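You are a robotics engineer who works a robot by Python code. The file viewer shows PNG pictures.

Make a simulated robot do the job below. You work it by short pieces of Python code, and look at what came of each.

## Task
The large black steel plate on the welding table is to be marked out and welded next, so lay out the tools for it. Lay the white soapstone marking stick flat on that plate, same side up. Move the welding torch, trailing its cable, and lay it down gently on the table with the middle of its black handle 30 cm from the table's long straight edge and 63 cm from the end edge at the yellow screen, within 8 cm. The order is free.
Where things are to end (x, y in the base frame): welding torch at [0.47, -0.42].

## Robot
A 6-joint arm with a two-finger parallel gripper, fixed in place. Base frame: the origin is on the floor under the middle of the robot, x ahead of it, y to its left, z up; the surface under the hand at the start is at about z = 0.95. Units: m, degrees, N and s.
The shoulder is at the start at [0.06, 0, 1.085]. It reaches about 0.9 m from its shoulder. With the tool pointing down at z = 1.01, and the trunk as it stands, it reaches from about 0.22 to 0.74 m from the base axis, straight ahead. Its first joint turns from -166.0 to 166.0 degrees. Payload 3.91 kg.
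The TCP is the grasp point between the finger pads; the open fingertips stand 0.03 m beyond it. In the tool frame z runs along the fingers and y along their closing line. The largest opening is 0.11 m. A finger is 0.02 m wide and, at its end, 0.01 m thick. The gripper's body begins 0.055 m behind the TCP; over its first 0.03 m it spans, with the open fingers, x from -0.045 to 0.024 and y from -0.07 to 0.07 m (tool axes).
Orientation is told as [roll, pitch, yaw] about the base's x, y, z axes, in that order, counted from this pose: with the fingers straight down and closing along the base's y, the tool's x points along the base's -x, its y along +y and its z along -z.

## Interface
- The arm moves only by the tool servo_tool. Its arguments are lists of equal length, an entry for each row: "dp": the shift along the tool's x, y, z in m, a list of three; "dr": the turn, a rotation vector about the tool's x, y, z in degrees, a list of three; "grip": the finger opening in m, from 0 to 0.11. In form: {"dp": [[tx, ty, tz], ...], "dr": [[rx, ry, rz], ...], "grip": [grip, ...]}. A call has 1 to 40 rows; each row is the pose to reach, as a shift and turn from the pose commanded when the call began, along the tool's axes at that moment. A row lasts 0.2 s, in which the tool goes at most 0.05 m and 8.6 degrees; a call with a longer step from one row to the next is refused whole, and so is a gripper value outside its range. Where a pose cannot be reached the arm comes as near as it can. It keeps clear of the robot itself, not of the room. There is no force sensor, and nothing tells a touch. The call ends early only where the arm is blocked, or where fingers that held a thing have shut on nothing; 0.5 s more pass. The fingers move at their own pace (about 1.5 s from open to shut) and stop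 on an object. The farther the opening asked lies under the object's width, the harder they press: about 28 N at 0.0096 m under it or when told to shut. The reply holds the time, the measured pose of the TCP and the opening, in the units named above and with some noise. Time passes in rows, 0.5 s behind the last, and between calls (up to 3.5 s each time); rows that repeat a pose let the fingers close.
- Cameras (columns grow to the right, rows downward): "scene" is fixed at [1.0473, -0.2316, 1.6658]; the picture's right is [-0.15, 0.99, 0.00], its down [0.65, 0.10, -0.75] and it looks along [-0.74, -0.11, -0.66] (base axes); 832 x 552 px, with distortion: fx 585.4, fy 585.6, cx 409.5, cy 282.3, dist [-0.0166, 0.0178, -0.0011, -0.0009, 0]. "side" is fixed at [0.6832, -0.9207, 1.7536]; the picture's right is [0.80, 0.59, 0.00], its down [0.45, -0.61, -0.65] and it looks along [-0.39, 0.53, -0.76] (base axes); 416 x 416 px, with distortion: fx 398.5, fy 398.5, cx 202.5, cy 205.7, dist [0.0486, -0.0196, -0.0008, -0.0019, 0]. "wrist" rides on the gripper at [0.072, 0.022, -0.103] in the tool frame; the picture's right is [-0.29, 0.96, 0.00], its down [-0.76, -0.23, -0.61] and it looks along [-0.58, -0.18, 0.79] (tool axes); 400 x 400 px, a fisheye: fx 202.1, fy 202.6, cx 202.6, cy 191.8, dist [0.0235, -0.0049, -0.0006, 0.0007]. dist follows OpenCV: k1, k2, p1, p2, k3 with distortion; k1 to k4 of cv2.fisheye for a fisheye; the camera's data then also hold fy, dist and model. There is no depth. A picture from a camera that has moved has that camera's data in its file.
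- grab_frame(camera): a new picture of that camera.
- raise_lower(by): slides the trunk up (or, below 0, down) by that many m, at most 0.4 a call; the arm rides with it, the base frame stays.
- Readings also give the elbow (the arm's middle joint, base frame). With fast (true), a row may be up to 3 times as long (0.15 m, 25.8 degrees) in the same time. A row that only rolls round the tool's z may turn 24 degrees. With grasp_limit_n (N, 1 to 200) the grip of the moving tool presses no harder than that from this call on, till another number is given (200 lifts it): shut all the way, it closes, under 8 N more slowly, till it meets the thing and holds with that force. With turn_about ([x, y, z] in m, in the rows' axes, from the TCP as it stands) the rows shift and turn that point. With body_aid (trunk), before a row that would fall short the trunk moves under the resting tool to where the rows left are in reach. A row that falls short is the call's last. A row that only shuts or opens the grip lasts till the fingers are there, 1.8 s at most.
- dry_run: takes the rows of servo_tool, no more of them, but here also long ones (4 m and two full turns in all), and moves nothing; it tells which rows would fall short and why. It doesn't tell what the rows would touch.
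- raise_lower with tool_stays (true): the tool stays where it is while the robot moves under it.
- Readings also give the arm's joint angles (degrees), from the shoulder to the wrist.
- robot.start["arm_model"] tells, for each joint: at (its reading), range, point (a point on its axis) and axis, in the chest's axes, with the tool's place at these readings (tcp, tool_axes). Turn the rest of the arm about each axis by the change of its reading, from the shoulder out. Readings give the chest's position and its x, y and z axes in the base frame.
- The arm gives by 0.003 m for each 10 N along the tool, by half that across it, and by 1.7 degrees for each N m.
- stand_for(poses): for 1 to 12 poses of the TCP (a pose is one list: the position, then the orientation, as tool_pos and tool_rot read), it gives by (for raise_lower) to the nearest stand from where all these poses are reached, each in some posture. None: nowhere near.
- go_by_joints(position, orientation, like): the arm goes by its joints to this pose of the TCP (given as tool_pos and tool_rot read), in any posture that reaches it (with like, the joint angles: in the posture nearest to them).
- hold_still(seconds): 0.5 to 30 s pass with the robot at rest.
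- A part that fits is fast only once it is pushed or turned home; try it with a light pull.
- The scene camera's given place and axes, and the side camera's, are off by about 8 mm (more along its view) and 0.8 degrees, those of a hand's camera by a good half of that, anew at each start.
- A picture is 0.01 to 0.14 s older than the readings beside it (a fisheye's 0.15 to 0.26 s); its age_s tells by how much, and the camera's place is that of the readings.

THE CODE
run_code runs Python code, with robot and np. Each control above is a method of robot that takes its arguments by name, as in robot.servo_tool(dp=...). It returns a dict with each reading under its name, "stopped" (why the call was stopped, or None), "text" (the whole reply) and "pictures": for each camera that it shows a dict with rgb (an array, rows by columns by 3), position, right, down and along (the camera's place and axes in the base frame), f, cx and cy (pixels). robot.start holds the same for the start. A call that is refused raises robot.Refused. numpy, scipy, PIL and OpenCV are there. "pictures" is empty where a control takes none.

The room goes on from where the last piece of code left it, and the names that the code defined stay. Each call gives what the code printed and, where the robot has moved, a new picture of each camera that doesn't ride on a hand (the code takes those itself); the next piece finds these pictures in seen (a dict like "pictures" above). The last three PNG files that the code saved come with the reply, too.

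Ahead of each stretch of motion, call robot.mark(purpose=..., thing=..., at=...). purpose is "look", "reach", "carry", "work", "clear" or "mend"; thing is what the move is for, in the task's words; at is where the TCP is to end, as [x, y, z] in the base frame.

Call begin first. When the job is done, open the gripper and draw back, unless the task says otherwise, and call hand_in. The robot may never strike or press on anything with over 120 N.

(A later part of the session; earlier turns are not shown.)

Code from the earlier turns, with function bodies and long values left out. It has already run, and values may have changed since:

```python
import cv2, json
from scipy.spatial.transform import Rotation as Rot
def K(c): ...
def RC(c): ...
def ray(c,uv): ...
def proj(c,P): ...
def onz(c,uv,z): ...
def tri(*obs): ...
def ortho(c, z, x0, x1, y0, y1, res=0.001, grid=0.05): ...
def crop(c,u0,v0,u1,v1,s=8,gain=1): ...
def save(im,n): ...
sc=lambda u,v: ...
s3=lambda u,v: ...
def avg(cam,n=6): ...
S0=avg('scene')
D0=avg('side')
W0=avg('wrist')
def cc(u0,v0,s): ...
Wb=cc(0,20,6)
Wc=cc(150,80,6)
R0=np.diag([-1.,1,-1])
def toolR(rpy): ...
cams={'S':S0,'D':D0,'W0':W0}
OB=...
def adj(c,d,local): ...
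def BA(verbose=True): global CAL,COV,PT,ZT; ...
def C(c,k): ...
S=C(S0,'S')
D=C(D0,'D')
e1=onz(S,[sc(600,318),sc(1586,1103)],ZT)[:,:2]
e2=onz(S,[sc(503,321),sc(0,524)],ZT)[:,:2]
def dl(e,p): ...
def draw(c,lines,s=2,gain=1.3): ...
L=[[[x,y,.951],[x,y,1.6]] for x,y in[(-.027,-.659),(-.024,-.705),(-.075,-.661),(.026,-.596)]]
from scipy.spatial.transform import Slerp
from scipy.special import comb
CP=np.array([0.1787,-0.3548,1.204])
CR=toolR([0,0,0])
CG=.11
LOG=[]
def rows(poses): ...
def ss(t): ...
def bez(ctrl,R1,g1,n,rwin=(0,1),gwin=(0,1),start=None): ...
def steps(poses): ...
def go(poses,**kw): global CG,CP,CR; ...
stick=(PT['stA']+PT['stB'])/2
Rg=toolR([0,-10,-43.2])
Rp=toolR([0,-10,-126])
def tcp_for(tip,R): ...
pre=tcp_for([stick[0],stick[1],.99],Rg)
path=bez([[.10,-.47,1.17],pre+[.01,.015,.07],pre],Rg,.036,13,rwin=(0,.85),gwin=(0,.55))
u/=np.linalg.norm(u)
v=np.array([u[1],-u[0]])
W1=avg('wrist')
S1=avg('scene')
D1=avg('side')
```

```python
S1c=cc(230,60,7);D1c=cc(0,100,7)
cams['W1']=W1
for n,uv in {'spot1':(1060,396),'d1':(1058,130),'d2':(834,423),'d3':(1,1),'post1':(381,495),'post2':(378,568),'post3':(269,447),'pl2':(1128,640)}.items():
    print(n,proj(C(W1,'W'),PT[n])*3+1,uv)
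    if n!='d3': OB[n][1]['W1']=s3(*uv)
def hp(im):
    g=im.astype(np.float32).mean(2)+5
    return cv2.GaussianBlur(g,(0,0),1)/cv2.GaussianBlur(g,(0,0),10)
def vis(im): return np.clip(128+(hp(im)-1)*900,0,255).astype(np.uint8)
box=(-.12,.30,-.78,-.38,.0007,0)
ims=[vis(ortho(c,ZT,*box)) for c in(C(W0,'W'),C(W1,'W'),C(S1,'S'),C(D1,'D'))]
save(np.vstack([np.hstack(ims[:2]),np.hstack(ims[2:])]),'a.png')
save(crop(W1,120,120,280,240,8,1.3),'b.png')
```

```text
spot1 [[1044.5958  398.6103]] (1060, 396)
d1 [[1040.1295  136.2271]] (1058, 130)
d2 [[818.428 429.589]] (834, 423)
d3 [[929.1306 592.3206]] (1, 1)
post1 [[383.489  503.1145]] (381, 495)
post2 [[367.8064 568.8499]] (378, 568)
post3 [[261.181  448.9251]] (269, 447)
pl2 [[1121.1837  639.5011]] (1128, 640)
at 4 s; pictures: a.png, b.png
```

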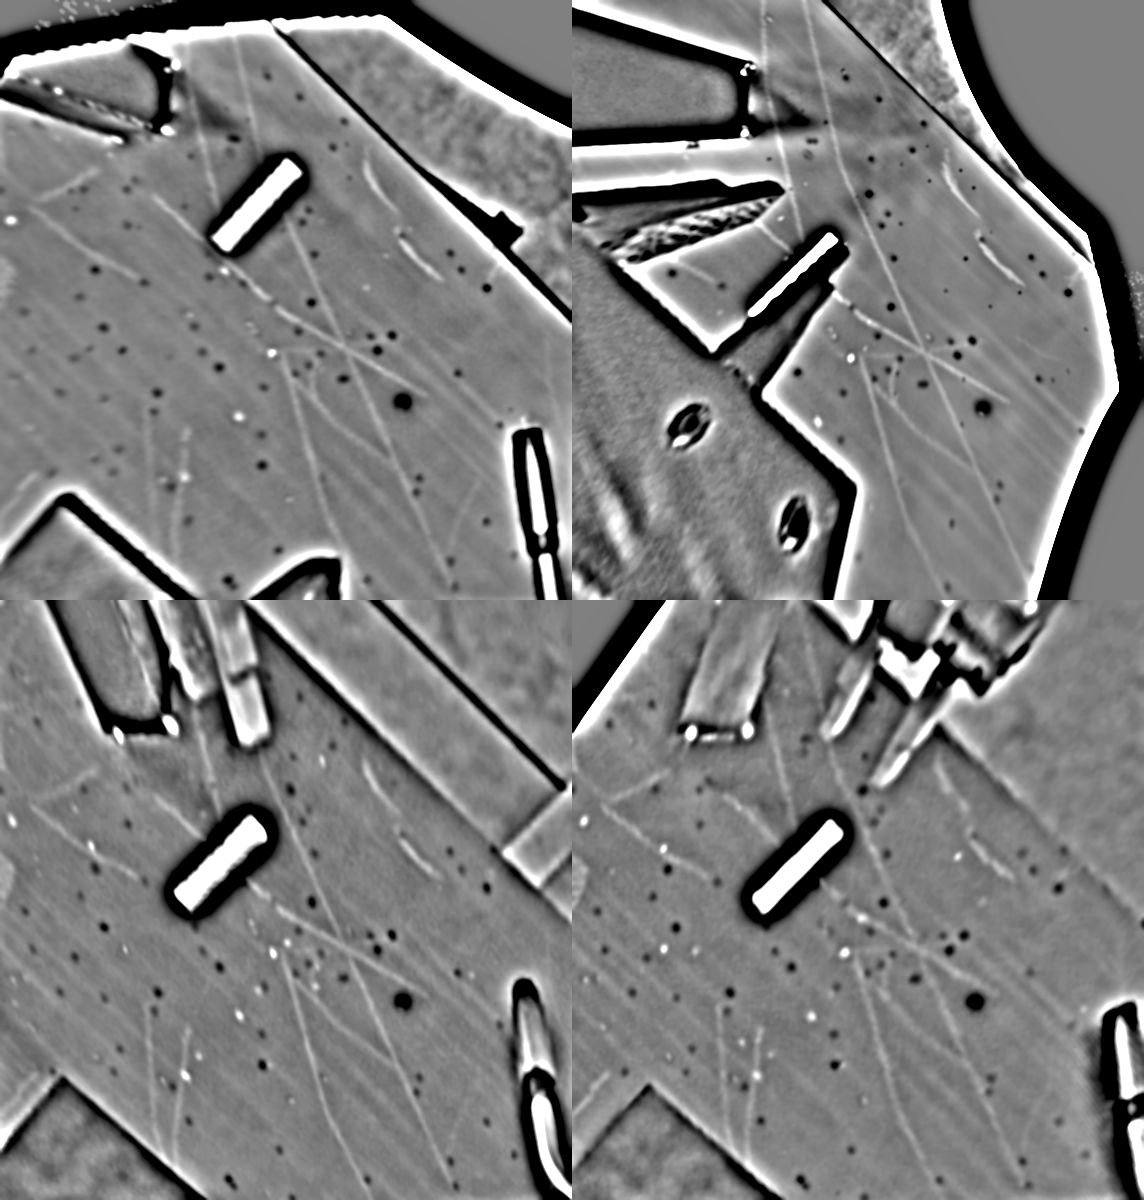

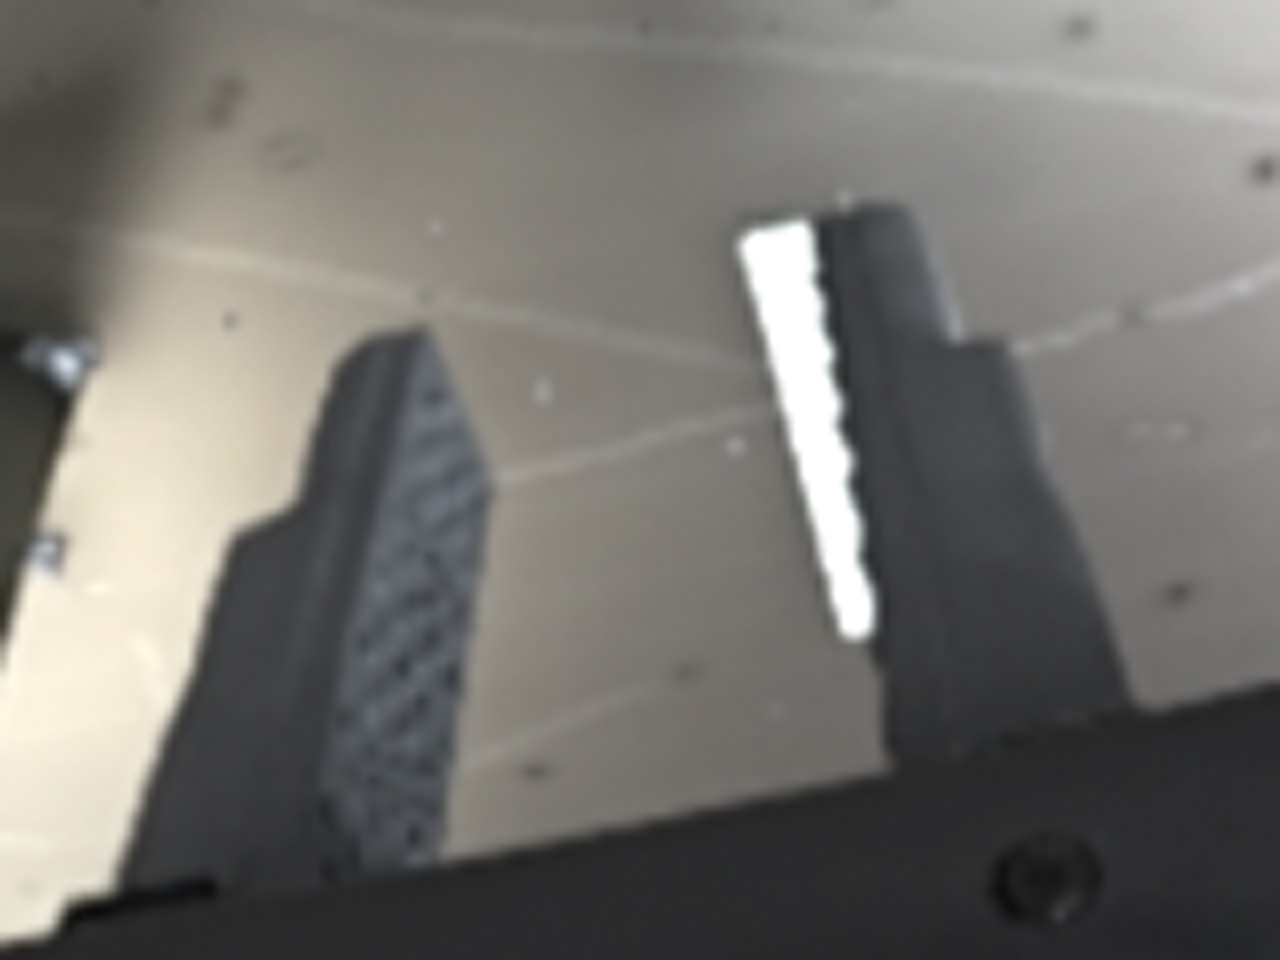

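```python
W1c=cc(120,120,8)
WOFF=np.array([.072,.022,-.103])
# tool pose implied by the wrist camera's reported pose
RM=RC(W1)@CR   # rough
def tp(p,R,q): return np.array(p)+R@np.array(q,float)
p1=CP+np.array([.0003,.0002,.0004]);p0=np.array([.1785,-.3551,1.2038])
OB['f1']=(tp(p1,CR,[.01,-.018,.03]),{'W1':W1c(427,325)})
OB['f2']=(tp(p1,CR,[-.01,-.018,.03]),{'W1':W1c(495,485)})
OB['f3']=(tp(p1,CR,[.01,.018,.03]),{'W1':W1c(810,216)})
OB['f4']=(tp(p0,R0,[.01,-.055,.03]),{'W0':Wb(795,915)})
OB['f5']=(tp(p0,R0,[-.01,-.055,.03]),{'W0':Wb(853,1020)})
OB['f6']=(tp(p0,R0,[.01,.055,.03]),{'W0':Wc(712,341)})
OB['f7']=(tp(p0,R0,[-.01,.055,.03]),{'W0':Wc(730,468)})
OB['f8']=(tp(p1,CR,[0,.027,.03]),{'S':S1c(523,924)})
OB['f9']=(tp(p1,CR,[-.01,.023,.03]),{'D':D1c(553,774)})
OB['f10']=(tp(p1,CR,[-.01,-.023,.03]),{'D':D1c(415,790)})
OB['sA']=('f',{'S':S1c(479,1027),'D':D1c(554,849)})
OB['sB']=('f',{'S':S1c(247,1118),'D':D1c(540,1026)})
for n in('post1','post2','post3'): OB[n][1].pop('W1',None)
BA(False)
def blobs(c,box):
    h=hp(ortho(c,ZT,*box));g=cv2.GaussianBlur(h,(0,0),1.5)
    mn=cv2.erode(g,np.ones((13,13)));rough=cv2.dilate(np.abs(h-1),np.ones((21,21)))
    out=[]
    for r_,c_ in zip(*np.where((g==mn)&(g<.955)&(rough<.33))):
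        if min(r_,c_)<8 or r_>g.shape[0]-9 or c_>g.shape[1]-9: continue
        pt=g[r_-7:r_+8,c_-7:c_+8];ring=np.r_[pt[0],pt[-1],pt[:,0],pt[:,-1]]
        if (1-ring.min())>.4*(1-g[r_,c_]): continue
        w=np.clip((1-pt)-.5*(1-g[r_,c_]),0,None);yy,xx=np.mgrid[-7:8,-7:8]
        out.append([box[0]+(r_+(w*yy).sum()/w.sum())*box[4],box[2]+(c_+(w*xx).sum()/w.sum())*box[4],ZT])
    return np.array(out).reshape(-1,3)
def automatch(box,tol=.003):
    for n in [n for n in OB if n.startswith('auto')]: del OB[n]
    B={k:blobs(C(c,k[0]),box) for k,c in cams.items()};used=[];i=0
    for k0 in B:
        for P in B[k0]:
            if any(np.linalg.norm(P-q)<.006 for q in used): continue
            o={}
            for k in B:
                if len(B[k])==0: continue
                d=np.linalg.norm(B[k]-P,axis=1)
                if d.min()<tol: o[k]=tuple(proj(C(cams[k],k[0]),B[k][d.argmin()])[0])
            nw=sum(k[0]=='W' for k in o)
            if len(o)>=3 or nw>=2: OB['auto%d'%i]=('t',o);i+=1;used.append(P)
    print(i,'matches',{k:sum(k in o for n,(_,o) in OB.items() if n.startswith('auto')) for k in B})
automatch((-.15,.55,-.9,-.25,.0007,0))
BA(True)
```

```text
]}
spot4 [ 0.3035 -0.8666  0.9515] {'S': [0.2, -0.2], 'D': [-0.0, 0.3], 'W0': [0.2, 0.0]}
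spot5 [ 0.5033 -0.0891  0.9515] {'S': [0.1, 0.0], 'D': [-0.2, 0.2]}
d1 [ 0.0853 -0.4384  0.9515] {'S': [0.1, 0.0], 'D': [0.1, -0.0], 'W0': [-0.1, 0.1], 'W1': [-0.1, -0.0]}
d2 [ 0.0949 -0.5595  0.9514] {'S': [0.0, -0.1], 'D': [-0.1, -0.0], 'W0': [0.2, -0.0], 'W1': [0.0, 0.1]}
d3 [ 0.2073 -0.5942  0.9514] {'S': [0.0, -0.1], 'D': [0.0, -0.1], 'W0': [-0.1, 0.2]}
d4 [ 0.2868 -0.6179  0.9515] {'S': [0.1, -0.0], 'D': [0.1, 0.0], 'W0': [-0.1, 0.1]}
d5 [ 0.324  -0.4038  0.9515] {'S': [-0.1, 0.1], 'D': [-0.2, -0.1], 'W0': [0.2, 0.0]}
d6 [ 0.4818 -0.7111  0.9515] {'S': [0.1, 0.0], 'D': [-0.0, 0.1]}
post1 [-0.0218 -0.6547  0.9557] {'S': [-0.1, -0.1], 'D': [-0.2, -0.2], 'W0': [0.5, 0.1]}
post2 [-0.0185 -0.6926  0.9536] {'S': [-0.0, -0.1], 'D': [0.6, 0.4], 'W0': [-0.5, -0.3]}
post3 [-0.0698 -0.6542  0.9519] {'S': [0.1, 0.1], 'W0': [-0.2, 0.0]}
screw [ 0.3929 -0.2895  0.9851] {'S': [-0.0, 0.0], 'D': [-0.1, 0.1], 'W0': [0.2, 0.1]}
screw2 [ 0.4344 -0.2399  0.9853] {'S': [-0.0, 0.0], 'D': [-0.0, -0.1]}
screw3 [ 0.4655 -0.2015  0.9849] {'S': [0.0, -0.1], 'D': [0.0, 0.1]}
pl1 [ 0.2267 -0.7255  0.962 ] {'S': [0.0, 0.1], 'D': [0.4, 0.1], 'W0': [-0.8, -0.1]}
pl2 [ 0.3815 -0.5471  0.9597] {'S': [-0.1, -0.0], 'D': [-0.1, 0.1], 'W0': [-0.4, 0.3], 'W1': [0.3, -0.5]}
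pl3 [ 0.4774 -0.6311  0.9592] {'S': [-0.0, 0.0], 'D': [-0.0, -0.1]}
pl4 [ 0.3226 -0.8101  0.9604] {'S': [0.2, -0.0], 'D': [-0.1, 0.1], 'W0': [0.0, 0.2]}
g1 [ 0.3175 -0.7391  0.9664] {'S': [-0.1, -0.0], 'D': [0.0, -0.0], 'W0': [0.1, -0.1]}
g2 [ 0.3518 -0.7601  0.9657] {'S': [-0.1, 0.2], 'D': [-0.3, -0.3], 'W0': [0.2, 0.1]}
g3 [ 0.4284 -0.6318  0.9655] {'S': [0.1, -0.2], 'D': [0.1, 0.3]}
g4 [ 0.3944 -0.6122  0.9661] {'S': [-0.0, 0.0], 'D': [-0.0, -0.0]}
stA [ 0.0011 -0.5676  0.9558] {'S': [0.4, -0.4], 'D': [-0.0, 0.6], 'W0': [-0.0, 0.1]}
stB [ 0.0562 -0.6198  0.9545] {'S': [-0.5, 0.1], 'D': [0.1, -0.3], 'W0': [0.2, -0.2]}
tipL [ 0.1812 -0.416   1.1726] {'S': [0.0, 0.1], 'D': [-0.2, -0.5]}
tipR [ 0.1797 -0.2954  1.1719] {'S': [0.0, -0.2]}
f1 [ 0.0057 -0.6038  0.9894] {'W1': [0.0, -0.1]}
f2 [ 0.0197 -0.617   0.9927] {'W1': [0.0, -0.0]}
f3 [ 0.0315 -0.5758  0.9889] {'W1': [-0.1, -0.0]}
f4 [ 0.1685 -0.4105  1.174 ] {'W0': [0.0, -0.0]}
f5 [ 0.1875 -0.4108  1.1736] {'W0': [0.0, 0.0]}
f6 [ 0.1691 -0.2999  1.1741] {'W0': [-0.0, -0.0]}
f7 [ 0.1879 -0.2997  1.1735] {'W0': [-0.0, 0.0]}
f8 [ 0.0431 -0.5764  0.9906] {'S': [-0.0, 0.0]}
f9 [ 0.0483 -0.5849  0.9923] {'D': [-0.2, 0.1]}
f10 [ 0.0161 -0.6187  0.9928] {'D': [-0.1, 0.2]}
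sA [ 0.0461 -0.5929  0.9555] {'S': [0.1, -0.2], 'D': [0.1, 0.3]}
sB [ 0.0992 -0.6482  0.9541] {'S': [-0.0, 0.1], 'D': [-0.0, -0.1]}
auto0 [-0.0472 -0.5674  0.9514] {'S': [-0.0, -0.1], 'D': [0.1, -0.1], 'W0': [-0.1, -0.0], 'W1': [0.0, 0.0]}
auto1 [-0.0124 -0.5446  0.9515] {'S': [0.1, 0.1], 'W0': [-0.1, -0.0], 'W1': [0.0, 0.0]}
auto2 [ 0.0166 -0.7174  0.9514] {'S': [0.0, -0.1], 'D': [0.0, -0.1], 'W0': [-0.1, 0.1]}
auto3 [ 0.0411 -0.6868  0.9515] {'S': [-0.1, 0.1], 'D': [0.1, -0.0], 'W0': [-0.0, -0.1]}
auto4 [ 0.0613 -0.4635  0.9515] {'S': [-0.0, 0.3], 'D': [-0.1, -0.1], 'W0': [-0.0, -0.1], 'W1': [-0.0, 0.0]}
auto5 [ 0.0616 -0.5575  0.9515] {'S': [0.0, 0.0], 'D': [0.0, 0.0], 'W0': [-0.0, -0.1], 'W1': [-0.0, 0.0]}
auto6 [ 0.0716 -0.7093  0.9515] {'S': [0.0, 0.1], 'D': [-0.1, -0.0], 'W0': [-0.1, -0.1], 'W1': [0.1, 0.1]}
auto7 [ 0.0729 -0.4558  0.9515] {'S': [-0.1, 0.0], 'D': [-0.0, -0.1], 'W0': [0.0, 0.0], 'W1': [0.0, -0.0]}
auto8 [ 0.0806 -0.6752  0.9515] {'S': [-0.0, 0.0], 'D': [-0.1, 0.0], 'W0': [-0.0, -0.2], 'W1': [0.1, 0.1]}
auto9 [ 0.0822 -0.6073  0.9514] {'S': [-0.1, -0.1], 'D': [0.1, -0.1], 'W0': [0.0, -0.0]}
auto10 [ 0.0855 -0.4384  0.9515] {'S': [0.0, -0.0], 'D': [0.1, -0.0], 'W0': [-0.0, 0.0], 'W1': [-0.1, 0.0]}
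auto11 [ 0.095  -0.5596  0.9514] {'S': [-0.0, -0.0], 'D': [0.0, -0.1], 'W0': [0.1, -0.1], 'W1': [0.0, 0.1]}
auto12 [ 0.1114 -0.6407  0.9515] {'S': [-0.1, 0.0], 'D': [0.0, -0.1], 'W0': [0.0, -0.0]}
auto13 [ 0.112  -0.7037  0.9515] {'S': [-0.0, -0.0], 'D': [-0.0, -0.0], 'W0': [0.1, 0.0]}
auto14 [ 0.1149 -0.5689  0.9514] {'S': [0.1, -0.0], 'D': [-0.0, -0.2], 'W0': [0.0, -0.1], 'W1': [0.0, 0.2]}
auto15 [ 0.1179 -0.504   0.9515] {'S': [-0.0, 0.1], 'D': [-0.0, -0.0], 'W0': [0.0, 0.0], 'W1': [-0.0, -0.0]}
auto16 [ 0.1185 -0.519   0.9515] {'S': [0.1, 0.0], 'D': [0.0, 0.0], 'W0': [0.0, 0.0], 'W1': [-0.1, 0.0]}
auto17 [ 0.1284 -0.5142  0.9515] {'S': [0.0, 0.0], 'D': [0.0, -0.1], 'W0': [-0.0, -0.0], 'W1': [-0.0, 0.0]}
auto18 [ 0.129  -0.6354  0.9515] {'S': [0.0, 0.1], 'D': [0.0, 0.0], 'W0': [-0.0, -0.1]}
auto19 [ 0.1306 -0.5533  0.9514] {'S': [-0.0, -0.1], 'D': [0.0, -0.1], 'W0': [-0.1, 0.0], 'W1': [0.0, 0.0]}
auto20 [ 0.1381 -0.562   0.9515] {'S': [0.1, 0.1], 'D': [0.1, -0.0], 'W0': [-0.0, -0.1], 'W1': [-0.0, 0.1]}
auto21 [ 0.1397 -0.6237  0.9515] {'S': [0.0, 0.0], 'D': [0.1, -0.1], 'W0': [0.0, -0.0], 'W1': [-0.1, 0.1]}
auto22 [ 0.1442 -0.4585  0.9516] {'S': [-0.0, 0.1], 'D': [0.0, 0.1], 'W0': [-0.0, 0.0], 'W1': [-0.0, -0.1]}
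auto23 [ 0.1438 -0.5709  0.9514] {'S': [-0.1, -0.1], 'D': [0.1, 0.1], 'W0': [-0.1, -0.0], 'W1': [0.1, -0.1]}
auto24 [ 0.1479 -0.5378  0.9515] {'S': [-0.1, 0.0], 'D': [0.0, -0.1], 'W0': [-0.0, 0.0], 'W1': [-0.0, -0.0]}
auto25 [ 0.1535 -0.5925  0.9515] {'S': [-0.0, 0.1], 'D': [-0.0, 0.0], 'W0': [0.1, -0.1], 'W1': [-0.0, 0.0]}
auto26 [ 0.1571 -0.6665  0.9515] {'S': [-0.1, 0.0], 'D': [0.0, -0.0], 'W0': [0.0, -0.1]}
auto27 [ 0.1704 -0.6688  0.9515] {'S': [0.0, 0.1], 'D': [-0.1, 0.0], 'W0': [0.0, -0.0]}
auto28 [ 0.1863 -0.5945  0.9514] {'S': [0.2, 0.1], 'D': [-0.0, -0.0], 'W0': [0.1, -0.1], 'W1': [-0.0, 0.3]}
auto29 [ 0.2076 -0.5944  0.9515] {'S': [0.0, 0.0], 'D': [-0.0, 0.1], 'W0': [-0.0, -0.0]}
auto30 [ 0.2079 -0.3573  0.9515] {'S': [-0.0, -0.1], 'D': [0.1, 0.1], 'W0': [-0.0, -0.1]}
auto31 [ 0.2168 -0.4857  0.9515] {'S': [0.1, 0.1], 'D': [0.1, -0.1], 'W0': [0.0, 0.0], 'W1': [-0.1, 0.0]}
auto32 [ 0.2222 -0.657   0.9515] {'S': [-0.1, 0.0], 'D': [-0.0, 0.0], 'W0': [0.1, -0.1]}
auto33 [ 0.2266 -0.4874  0.9515] {'S': [0.0, -0.0], 'W0': [0.0, 0.0], 'W1': [-0.0, -0.0]}
auto34 [ 0.2396 -0.3277  0.9515] {'S': [0.0, -0.0], 'D': [-0.1, 0.1], 'W0': [0.1, -0.0]}
auto35 [ 0.2459 -0.6457  0.9515] {'S': [0.0, -0.1], 'D': [0.0, 0.0], 'W0': [0.0, 0.0]}
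auto36 [ 0.2634 -0.2838  0.9514] {'S': [-0.0, -0.1], 'D': [-0.0, -0.0], 'W0': [0.0, 0.0]}
auto37 [ 0.2663 -0.5831  0.9515] {'S': [-0.1, -0.0], 'D': [-0.1, -0.0], 'W0': [0.1, -0.0]}
auto38 [ 0.2745 -0.4641  0.9515] {'S': [0.1, 0.0], 'D': [-0.0, -0.0], 'W0': [-0.1, 0.1]}
auto39 [ 0.2782 -0.318   0.9514] {'S': [-0.1, -0.1], 'D': [0.1, -0.1], 'W0': [0.0, 0.0]}
auto40 [ 0.2871 -0.5216  0.9515] {'S': [0.1, 0.1], 'D': [0.0, -0.2], 'W0': [-0.0, 0.0], 'W1': [-0.1, 0.1]}
auto41 [ 0.2918 -0.4606  0.9516] {'S': [-0.0, 0.0], 'D': [0.1, 0.2], 'W0': [0.1, -0.2]}
auto42 [ 0.2996 -0.5737  0.9514] {'S': [0.1, -0.0], 'D': [0.0, 0.1], 'W1': [-0.0, 0.1]}
auto43 [ 0.3022 -0.2939  0.9514] {'S': [0.0, -0.0], 'D': [-0.0, -0.1], 'W0': [-0.0, 0.1]}
auto44 [ 0.3087 -0.5064  0.9515] {'S': [0.0, 0.1], 'D': [0.0, -0.1], 'W0': [0.0, -0.1], 'W1': [-0.1, 0.1]}
auto45 [ 0.3608 -0.4709  0.9514] {'S': [-0.1, -0.1], 'D': [-0.1, -0.1], 'W0': [0.1, 0.1]}
auto46 [ 0.3831 -0.5058  0.9514] {'S': [0.0, -0.1], 'D': [-0.1, 0.0], 'W0': [0.1, 0.1]}
auto47 [ 0.3904 -0.4599  0.9515] {'S': [-0.1, 0.1], 'D': [0.1, 0.0], 'W0': [0.0, -0.2]}
auto48 [ 0.4003 -0.4788  0.9515] {'S': [-0.0, -0.0], 'D': [-0.1, 0.1], 'W0': [0.2, -0.0]}
auto49 [-0.0301 -0.5369  0.9515] {'W0': [-0.1, -0.1], 'W1': [0.0, 0.0]}
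auto50 [ 0.0312 -0.5613  0.9515] {'W0': [-0.0, 0.1], 'W1': [-0.0, -0.1]}
auto51 [ 0.0394 -0.5658  0.9515] {'W0': [-0.0, -0.1], 'W1': [0.0, 0.0]}
auto52 [ 0.049  -0.4963  0.9514] {'W0': [-0.2, 0.2], 'W1': [0.1, -0.1]}
S [-0.0026  0.0003  0.0233] [ 0.1643 -1.0959 -0.7287]
D [-0.0083 -0.0016  0.0053] [-0.1575 -0.2413 -0.0426]
W [ 0.0022  0.0011 -0.0042] [-0.0754 -0.0447  0.348 ]
ZT 0.9514779076036105 0.0007652452735422042
at 4 s; pictures: none, as the robot has not moved
```

```python
def boxlines(c,ang,L,Wd,z0,z1):
    a=np.array([np.cos(np.radians(ang)),np.sin(np.radians(ang))]);b=np.array([-a[1],a[0]])
    q=[np.array(c)+i*L/2*a+j*Wd/2*b for i,j in[(1,1),(1,-1),(-1,-1),(-1,1),(1,1)]]
    return [[[*p,z] for p in q] for z in(z0,z1)]
def around(c,P,lines,h=30,s=8,gain=1):
    uv=proj(c,P)[0].round().astype(int);im=draw(c,lines,s,gain)
    im=np.pad(im,((h*s,h*s),(h*s,h*s),(0,0)))
    return im[uv[1]*s:(uv[1]+2*h)*s,uv[0]*s:(uv[0]+2*h)*s]
stick=(PT['sA']+PT['sB'])/2;d=PT['sB']-PT['sA'];ang=np.degrees(np.arctan2(d[1],d[0]));print(stick,ang)
e=onz(C(W1,'W'),[W1c(741,262),W1c(836,622)],.9565);print(e,np.degrees(np.arctan2(*(e[1]-e[0])[1::-1])))
L=boxlines(stick[:2],ang,.075,.0127,ZT,ZT+.005)
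save(np.hstack([around(C(avg(n,3),k),stick,L,36,7) for n,k in(('scene','S'),('side','D'),('wrist','W'))]),'a.png')
```

```text
[ 0.0726 -0.6206  0.9548] -46.161881408310144
[[ 0.0436 -0.6019  0.9565]
 [ 0.0908 -0.6499  0.9565]] -45.46670228233209
at 4 s; pictures: a.png
```

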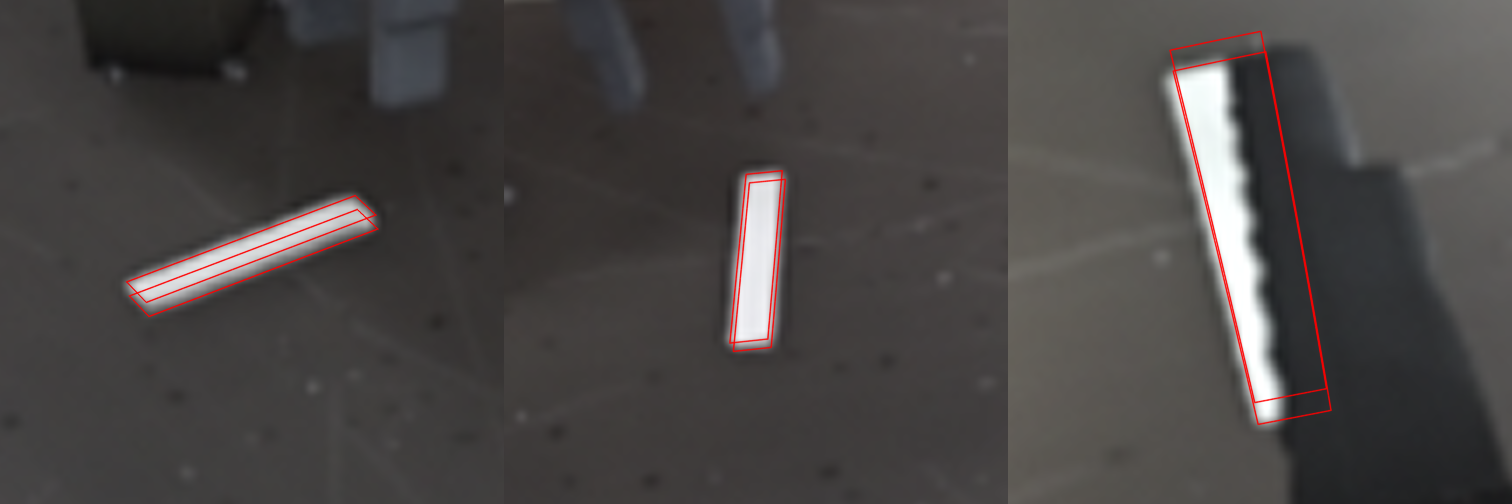

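```python
Rg=toolR([0,-10,-45.8])
G=tcp_for([0.0728,-0.6215,.9530],Rg)
robot.mark(purpose='reach',thing='white soapstone marking stick',at=G.round(4).tolist())
path=bez([G+[-.005,.003,.033],G+[0,0,.02],G],Rg,.036,7,rwin=(0,.7))
print(steps(path))
r=go(path)
W2=avg('wrist',3);S2=avg('scene',3);D2=avg('side',3)
print(W2['position'],CP+CR@WOFF)
save(np.hstack([around(C(c,k),stick,[],h,s,1.3) for c,k,h,s in((S2,'S',30,10),(D2,'D',30,10),(W2,'W',75,4))]),'a.png')
```

```text
(np.float64(0.016657359275089954), np.float64(0.7845370551385862))
time: 5.2
tool_pos: [0.0689, -0.6184, 0.9823]
tool_rot: [0.3, -9.9, -46.0]
opening: 0.0358
joint angles: [91.5, 55.2, 0.0, 52.7, 7.9, 65.4, -48.5]
elbow: [0.0515, -0.2803, 1.318]
joints allow a turn about the tool's z of: [220.0, -120.0]
trunk travel left (down, up): [-0.525, 0.065]
chest position: [-0.0004, -0.0019, 1.0845]
chest axes: [[1.0, 0.0, 0.0003], [0.0, 1.0, 0.0011], [-0.0003, -0.0011, 1.0]]
stopped None cmd [ 0.0692 -0.6178  0.9825] err [-0.0003 -0.0006 -0.0002]
[ 0.0222 -0.5392  1.0719] [ 0.023  -0.5388  1.0715]
at 5 s; pictures: scene, side, a.png
```

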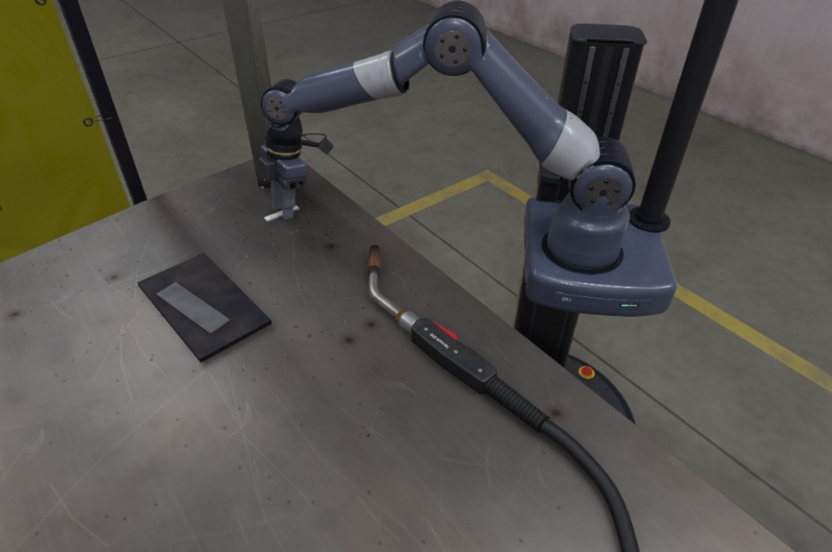

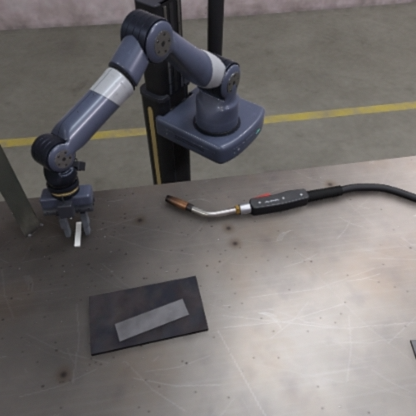

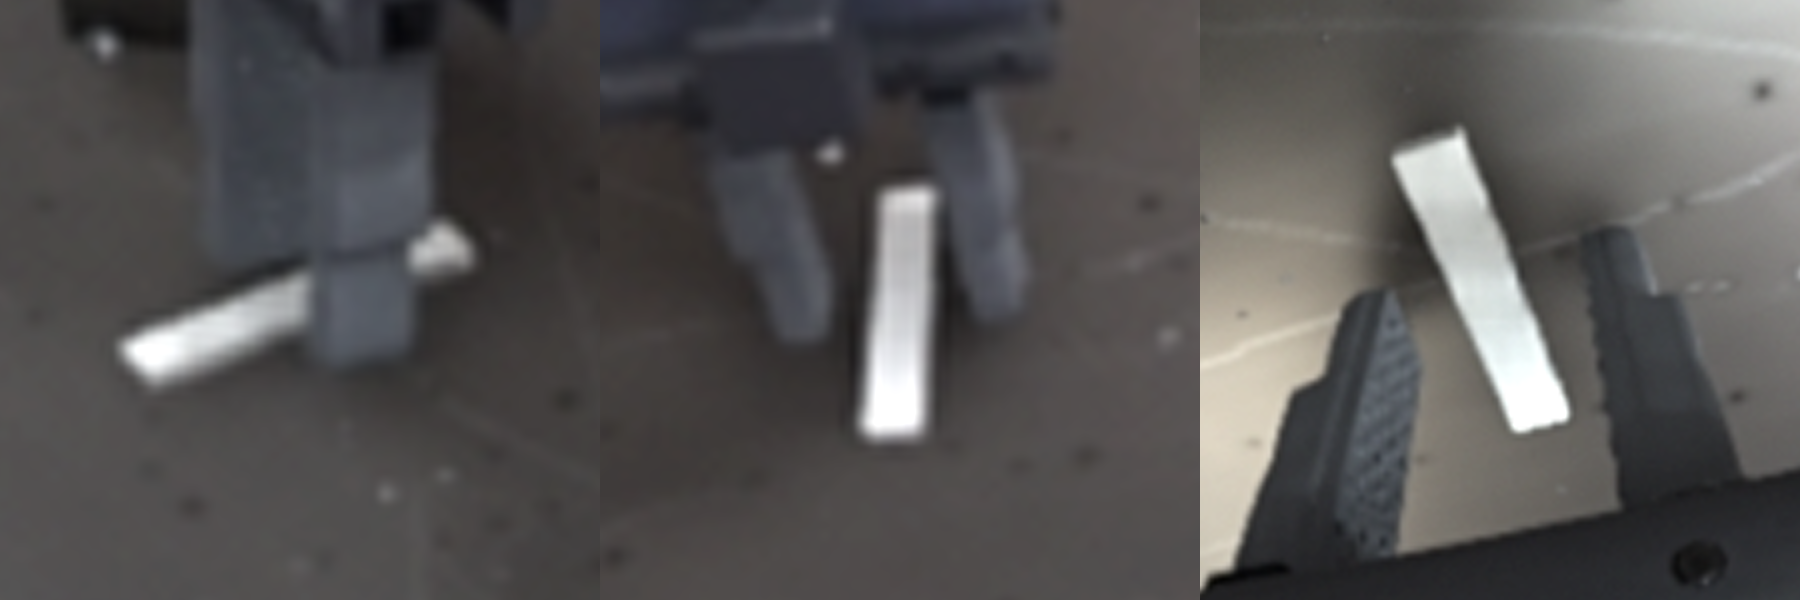

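```python
cams['W2']=W2
automatch((-.15,.55,-.9,-.25,.0007,0))
BA(False)
print({n:PT[n] for n in('pl1','pl2','pl3','pl4','g1','g4','sA','sB')})
print([np.round(proj(C(W2,'W'),PT[n])[0]-o['W2'],1).tolist() for n,(_,o) in OB.items() if 'W2' in o])
print(onz(C(W2,'W'),[W1c(427,325),W1c(810,216)],ZT),tp(CP,CR,[.01,-.018,.03]),tp(CP,CR,[.01,.018,.03]))
```

```text
57 matches {'S': 52, 'D': 51, 'W0': 55, 'W1': 30, 'W2': 3}
S [-0.0046  0.0003  0.0209] [ 0.2054 -1.1508 -0.8286]
D [-0.0101 -0.0009  0.0027] [-0.1329 -0.3438 -0.1185]
W [ 0.0024  0.0011 -0.004 ] [0.0243 0.098  0.2893]
ZT 0.9512475854536698 0.0007587685682634304
{'pl1': array([ 0.2268, -0.7271,  0.9619]), 'pl2': array([ 0.3821, -0.5487,  0.9596]), 'pl3': array([ 0.478 , -0.633 ,  0.9592]), 'pl4': array([ 0.3227, -0.8121,  0.9605]), 'g1': array([ 0.3177, -0.7409,  0.9665]), 'g4': array([ 0.3949, -0.6139,  0.966 ]), 'sA': array([ 0.0461, -0.5939,  0.9552]), 'sB': array([ 0.0991, -0.6494,  0.9538])}
[[-1.6, -1.6], [2.0, -0.4], [0.6, 0.1]]
[[ 0.0525 -0.6291  0.9512]
 [ 0.0797 -0.6022  0.9512]] [ 0.053  -0.627   0.9513] [ 0.0788 -0.6019  0.9513]
at 5 s; pictures: none, as the robot has not moved
```

```python
r=go([(CP,CR,0.)],grasp_limit_n=12)
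if .008<r['opening']<.016:
    W3=avg('wrist',2)
    u=(PT['pl2']-PT['pl1'])[:2];u/=np.linalg.norm(u);v=np.array([u[1],-u[0]])
    pl=PT['pl1'][:2]+.145*u+.030*v
    Pp=tcp_for([*pl,.9530+.008],Rp)
    robot.mark(purpose='carry',thing='white soapstone marking stick',at=Pp.round(4).tolist())
    path=bez([G+[0,0,.05],G+[.06,.02,.07],Pp+[-.02,.03,.06],Pp+[0,0,.016]],Rp,0.,17,rwin=(.08,.98))
    print(steps(path));dr=robot.dry_run(**rows(path+[(Pp,Rp,0)]))['text'];print(dr)
    if 'every row' in dr:
        r=go(path)
        W4=avg('wrist',3);S4=avg('scene',3);D4=avg('side',3)
        save(np.hstack([crop(W3,120,100,280,260,5),crop(W4,120,100,280,260,5)]),'a.png')
        save(crop(W4,0,0,400,400,3),'b.png')
        save(np.hstack([around(C(c,k),[*pl,.96],[],h,s,1.4) for c,k,h,s in((S4,'S',70,5),(D4,'D',70,5))]),'c.png')
```

```text
time: 7.3
tool_pos: [0.0685, -0.6181, 0.9826]
tool_rot: [0.1, -9.8, -46.0]
opening: 0.0123
joint angles: [91.5, 55.1, 0.0, 52.9, 7.6, 65.3, -48.3]
elbow: [0.0514, -0.2811, 1.3186]
joints allow a turn about the tool's z of: [220.0, -120.0]
trunk travel left (down, up): [-0.525, 0.065]
chest position: [-0.0004, -0.0019, 1.0845]
chest axes: [[1.0, 0.0, 0.0004], [0.0, 1.0, 0.0011], [-0.0004, -0.0011, 1.0]]
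stopped None cmd [ 0.0692 -0.6178  0.9825] err [-0.0007 -0.0003  0.0001]
(np.float64(0.03705156834545607), np.float64(7.819290463390861))
every row is in reach
time: 11.8
tool_pos: [0.3476, -0.6338, 1.0061]
tool_rot: [0.4, -9.9, -126.0]
opening: 0.0123
joint angles: [63.0, 72.9, 0.0, 13.9, -8.7, 88.4, 62.8]
elbow: [0.2153, -0.3019, 1.2247]
joints allow a turn about the tool's z of: [110.0, -230.0]
trunk travel left (down, up): [-0.525, 0.065]
chest position: [0.0011, -0.0008, 1.0846]
chest axes: [[1.0, 0.0, -0.0005], [0.0, 1.0, 0.0011], [0.0005, -0.0011, 1.0]]
stopped None cmd [ 0.3477 -0.6332  1.0065] err [-0.0001 -0.0006 -0.0004]
at 12 s; pictures: scene, side, a.png, b.png, c.png
```

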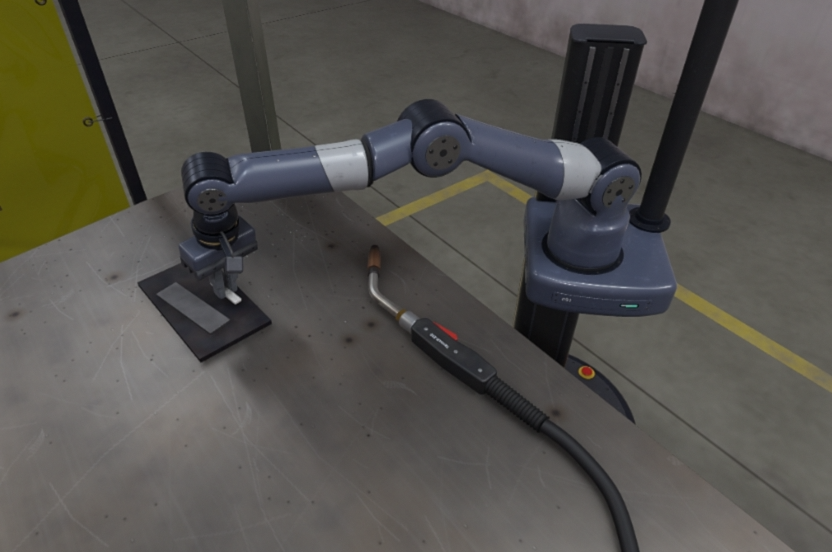

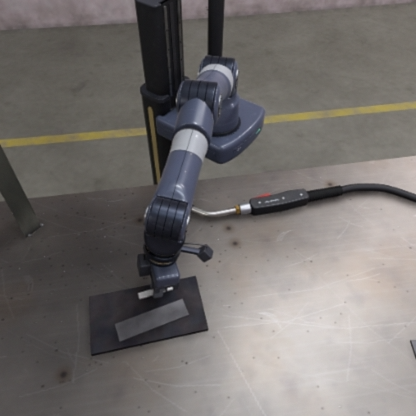

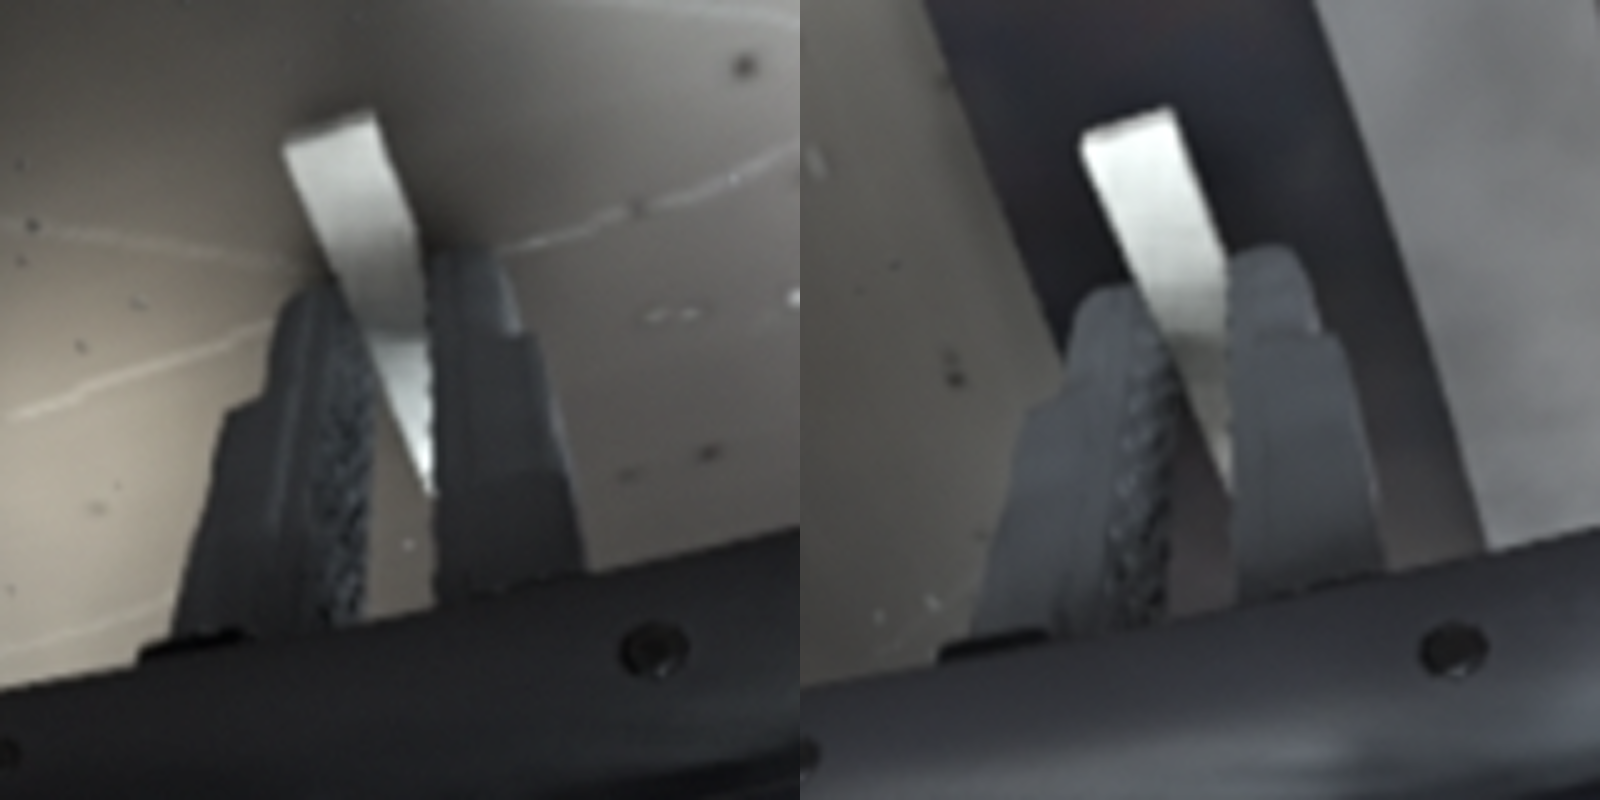

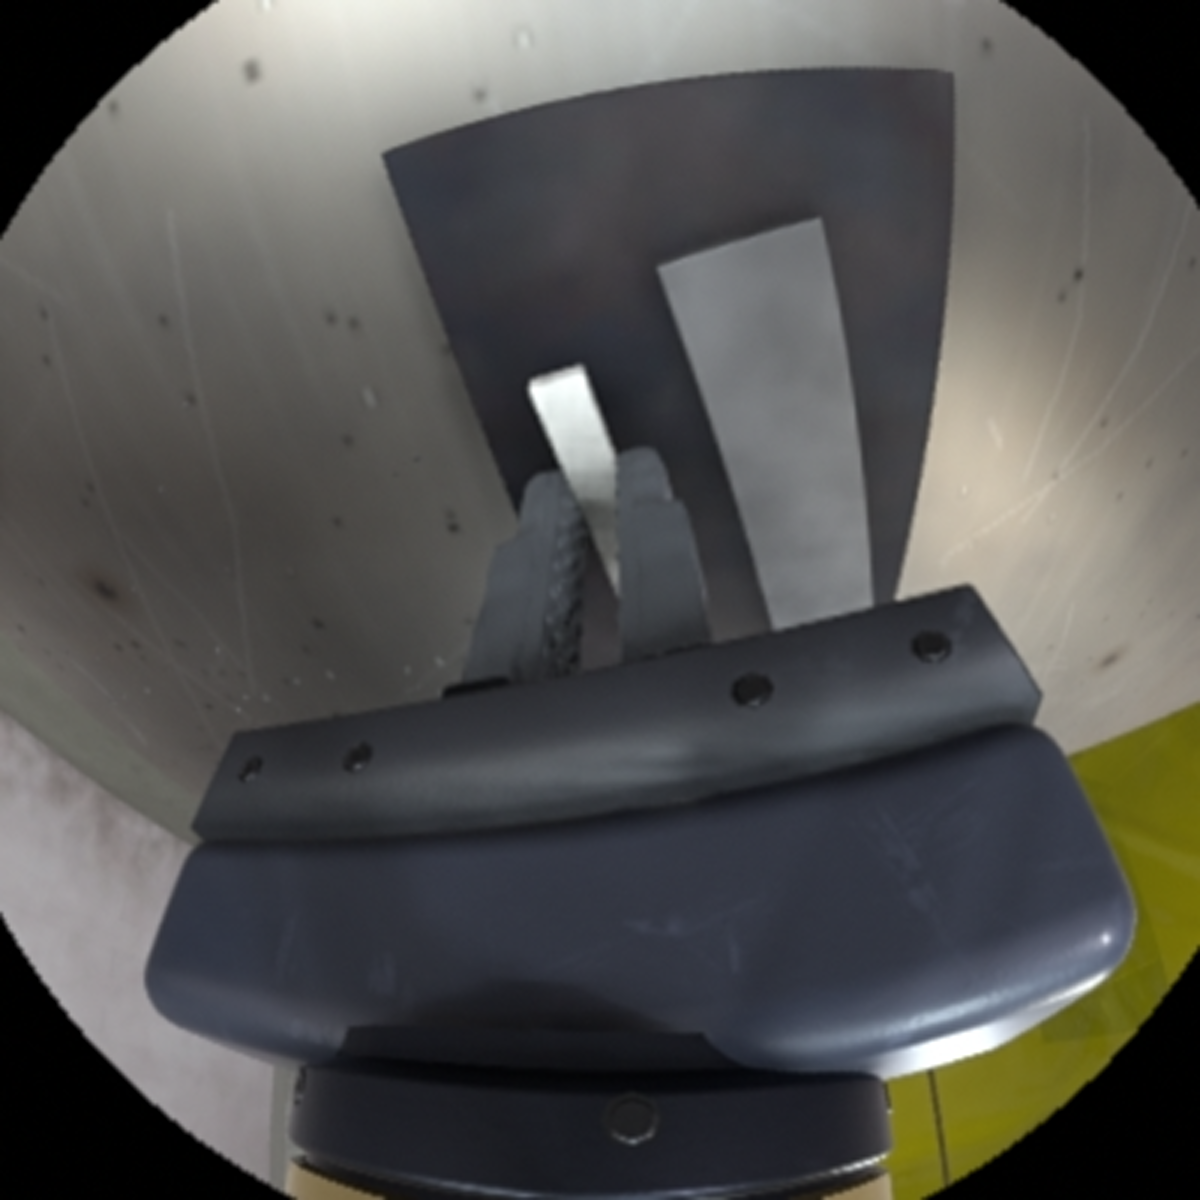

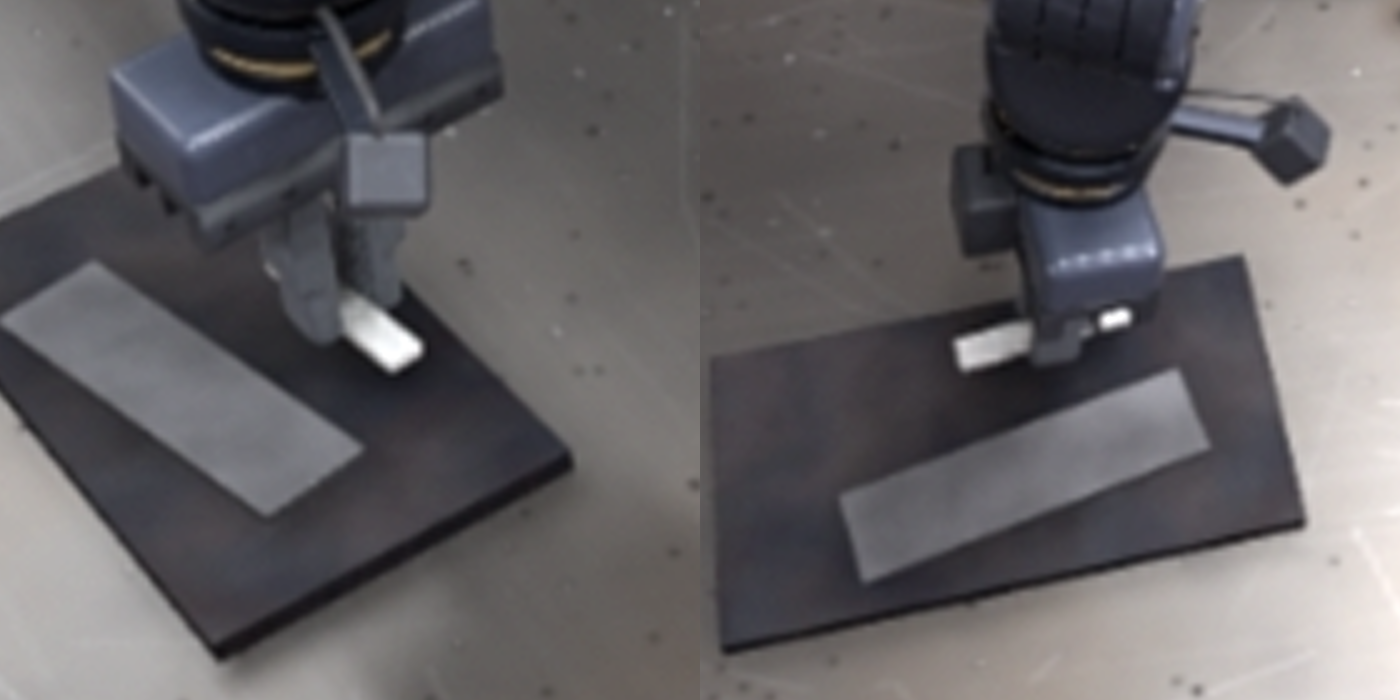

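```python
cams.pop('W2');cams['W4']=W4
OB['pl2'][1]['W4']=s3(382,155);OB['pl3'][1]['W4']=s3(954,72);OB['g4'][1]['W4']=s3(657,267);OB['g3'][1]['W4']=s3(821,217)
OB['d6'][1]['W4']=s3(1078,274);OB['d4'][1]['W4']=s3(452,527);OB['spot1'][1]['W4']=s3(104,588);OB['spot4'][1]['W4']=s3(1109,658)
for n in [n for n in OB if n.startswith('auto')]:
    OB[n][1].pop('W2',None)
    if len(OB[n][1])<2: del OB[n]
BA(False)
automatch((-.15,.6,-.9,-.25,.0007,0),.002)
BA(False)
for n in('pl1','pl2','pl3','pl4','g1','g3','g4','screw','screw2','screw3'):print(n,PT[n],round(PT[n][2]-ZT,4))
print([np.round(proj(C(W4,'W'),PT[n])[0]-o['W4'],1).tolist() for n,(_,o) in OB.items() if 'W4' in o])
print(W4['position'],CP+CR@WOFF)
save(np.hstack([ortho(C(S4,'S'),.985,.33,.58,-.35,-.08,.0004,.05),ortho(C(D4,'D'),.985,.33,.58,-.35,-.08,.0004,.05)]),'c.png')
```

```text
S [-0.0056  0.0007  0.0177] [ 0.2384 -1.191  -0.7753]
D [-0.0087  0.0022  0.0011] [-0.2486 -0.3009 -0.0974]
W [ 0.0024  0.0014 -0.0034] [0.0427 0.0849 0.3295]
ZT 0.9504994966441123 0.0006958579836827759
60 matches {'S': 56, 'D': 54, 'W0': 54, 'W1': 29, 'W4': 27}
S [-0.0055  0.0024  0.0208] [ 0.1207 -1.1706 -0.7326]
D [-0.0065  0.0011  0.0026] [-0.1917 -0.1537 -0.1002]
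W [ 0.0018  0.0019 -0.0035] [-0.0554  0.0294  0.3136]
ZT 0.9505701127639944 0.0006996628249497961
pl1 [ 0.2277 -0.7276  0.9611] 0.0105
pl2 [ 0.3827 -0.5493  0.9588] 0.0083
pl3 [ 0.48   -0.6336  0.9599] 0.0093
pl4 [ 0.3238 -0.8124  0.9594] 0.0089
g1 [ 0.3188 -0.7412  0.9656] 0.015
g3 [ 0.4297 -0.6344  0.965 ] 0.0144
g4 [ 0.3961 -0.6142  0.9654] 0.0148
screw [ 0.3945 -0.2909  0.9842] 0.0337
screw2 [ 0.4361 -0.2412  0.9843] 0.0337
screw3 [ 0.4673 -0.2028  0.9839] 0.0333
[[0.1, 0.6], [-71.5, 15.9], [0.2, 0.1], [0.2, 0.2], [-0.1, -0.2], [-0.2, -0.1], [-0.1, -0.2], [-0.0, -0.0], [-0.3, -0.1], [0.1, 0.1], [-0.1, -0.1], [-0.0, -0.1], [0.0, -0.1], [0.1, 0.0], [0.1, -0.1], [0.0, -0.1], [-0.2, -0.0], [0.0, 0.0], [0.0, -0.0], [0.1, 0.1], [0.1, 0.1], [-0.1, -0.0], [-0.1, -0.0], [0.1, 0.1], [-0.1, 0.0], [-0.2, 0.0], [-0.2, -0.1], [0.0, 0.0], [-0.1, 0.0], [-0.1, -0.0], [0.2, 0.1], [0.2, 0.1], [0.2, 0.2], [0.2, 0.2], [0.3, 0.2]]
[ 0.4176 -0.5737  1.0955] [ 0.4177 -0.5743  1.0955]
at 12 s; pictures: c.png
```

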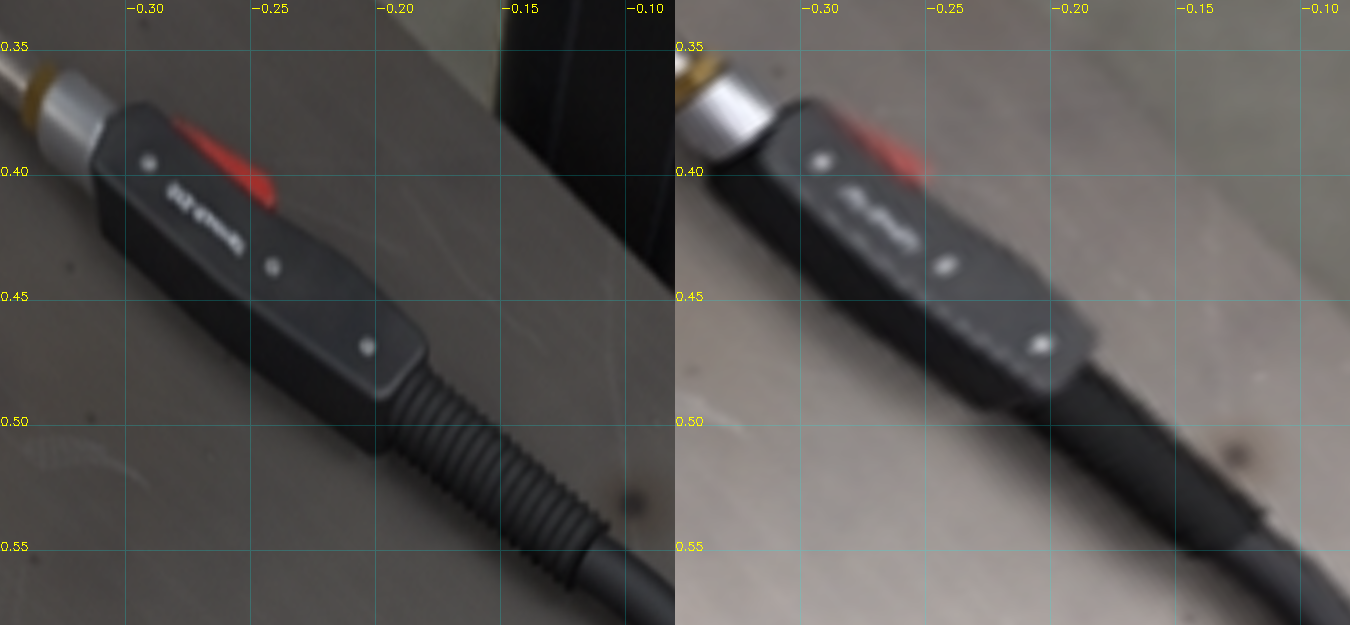

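```python
OB['spot4'][1].pop('W4');BA(False)
print([round(PT[n][2]-ZT,4) for n in('pl1','pl2','pl3','pl4')])
Pp2=Pp+[0,0,.0003]
robot.mark(purpose='carry',thing='white soapstone marking stick',at=Pp2.round(4).tolist())
r=go(bez([Pp2],Rp,0.,5))
if r['stopped'] is None:
    robot.mark(purpose='clear',thing='white soapstone marking stick',at=Pp2.round(4).tolist())
    r=go([(CP,CR,.028)])
W5=avg('wrist',3);S5=avg('scene',3);D5=avg('side',3)
save(np.hstack([around(C(c,k),[*pl,.96],[],h,s,1.3) for c,k,h,s in((S5,'S',50,6),(D5,'D',50,6),(W5,'W',100,3))]),'a.png')
```

```text
S [-0.0053  0.0027  0.0214] [ 0.1057 -1.1578 -0.7493]
D [-0.0065 -0.0001  0.0027] [-0.1265 -0.149  -0.1078]
W [ 0.0017  0.0019 -0.0034] [-0.0783  0.0297  0.3213]
ZT 0.9505603934528798 0.0007020115667339878
[np.float64(0.0105), np.float64(0.0082), np.float64(0.0094), np.float64(0.0089)]
time: 12.9
tool_pos: [0.3484, -0.6337, 0.9922]
tool_rot: [0.4, -9.9, -126.0]
opening: 0.0123
joint angles: [63.1, 73.4, 0.0, 15.4, -8.7, 86.4, 63.1]
elbow: [0.2149, -0.3026, 1.2187]
joints allow a turn about the tool's z of: [110.0, -230.0]
trunk travel left (down, up): [-0.525, 0.065]
chest position: [0.001, -0.0008, 1.0846]
chest axes: [[1.0, 0.0, -0.0005], [0.0, 1.0, 0.0011], [0.0005, -0.0011, 1.0]]
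stopped None cmd [ 0.3477 -0.6332  0.9908] err [ 0.0007 -0.0005  0.0014]
time: 13.5
tool_pos: [0.3486, -0.634, 0.9907]
tool_rot: [0.0, -10.0, -126.0]
opening: 0.0281
joint angles: [62.9, 73.7, 0.0, 14.8, -8.9, 86.8, 63.2]
elbow: [0.2154, -0.3041, 1.2157]
joints allow a turn about the tool's z of: [110.0, -230.0]
trunk travel left (down, up): [-0.525, 0.065]
chest position: [0.0009, -0.0007, 1.0846]
chest axes: [[1.0, 0.0, -0.0004], [0.0, 1.0, 0.001], [0.0004, -0.001, 1.0]]
stopped None cmd [ 0.3477 -0.6332  0.9908] err [ 0.0009 -0.0008 -0.0001]
at 14 s; pictures: scene, side, a.png
```

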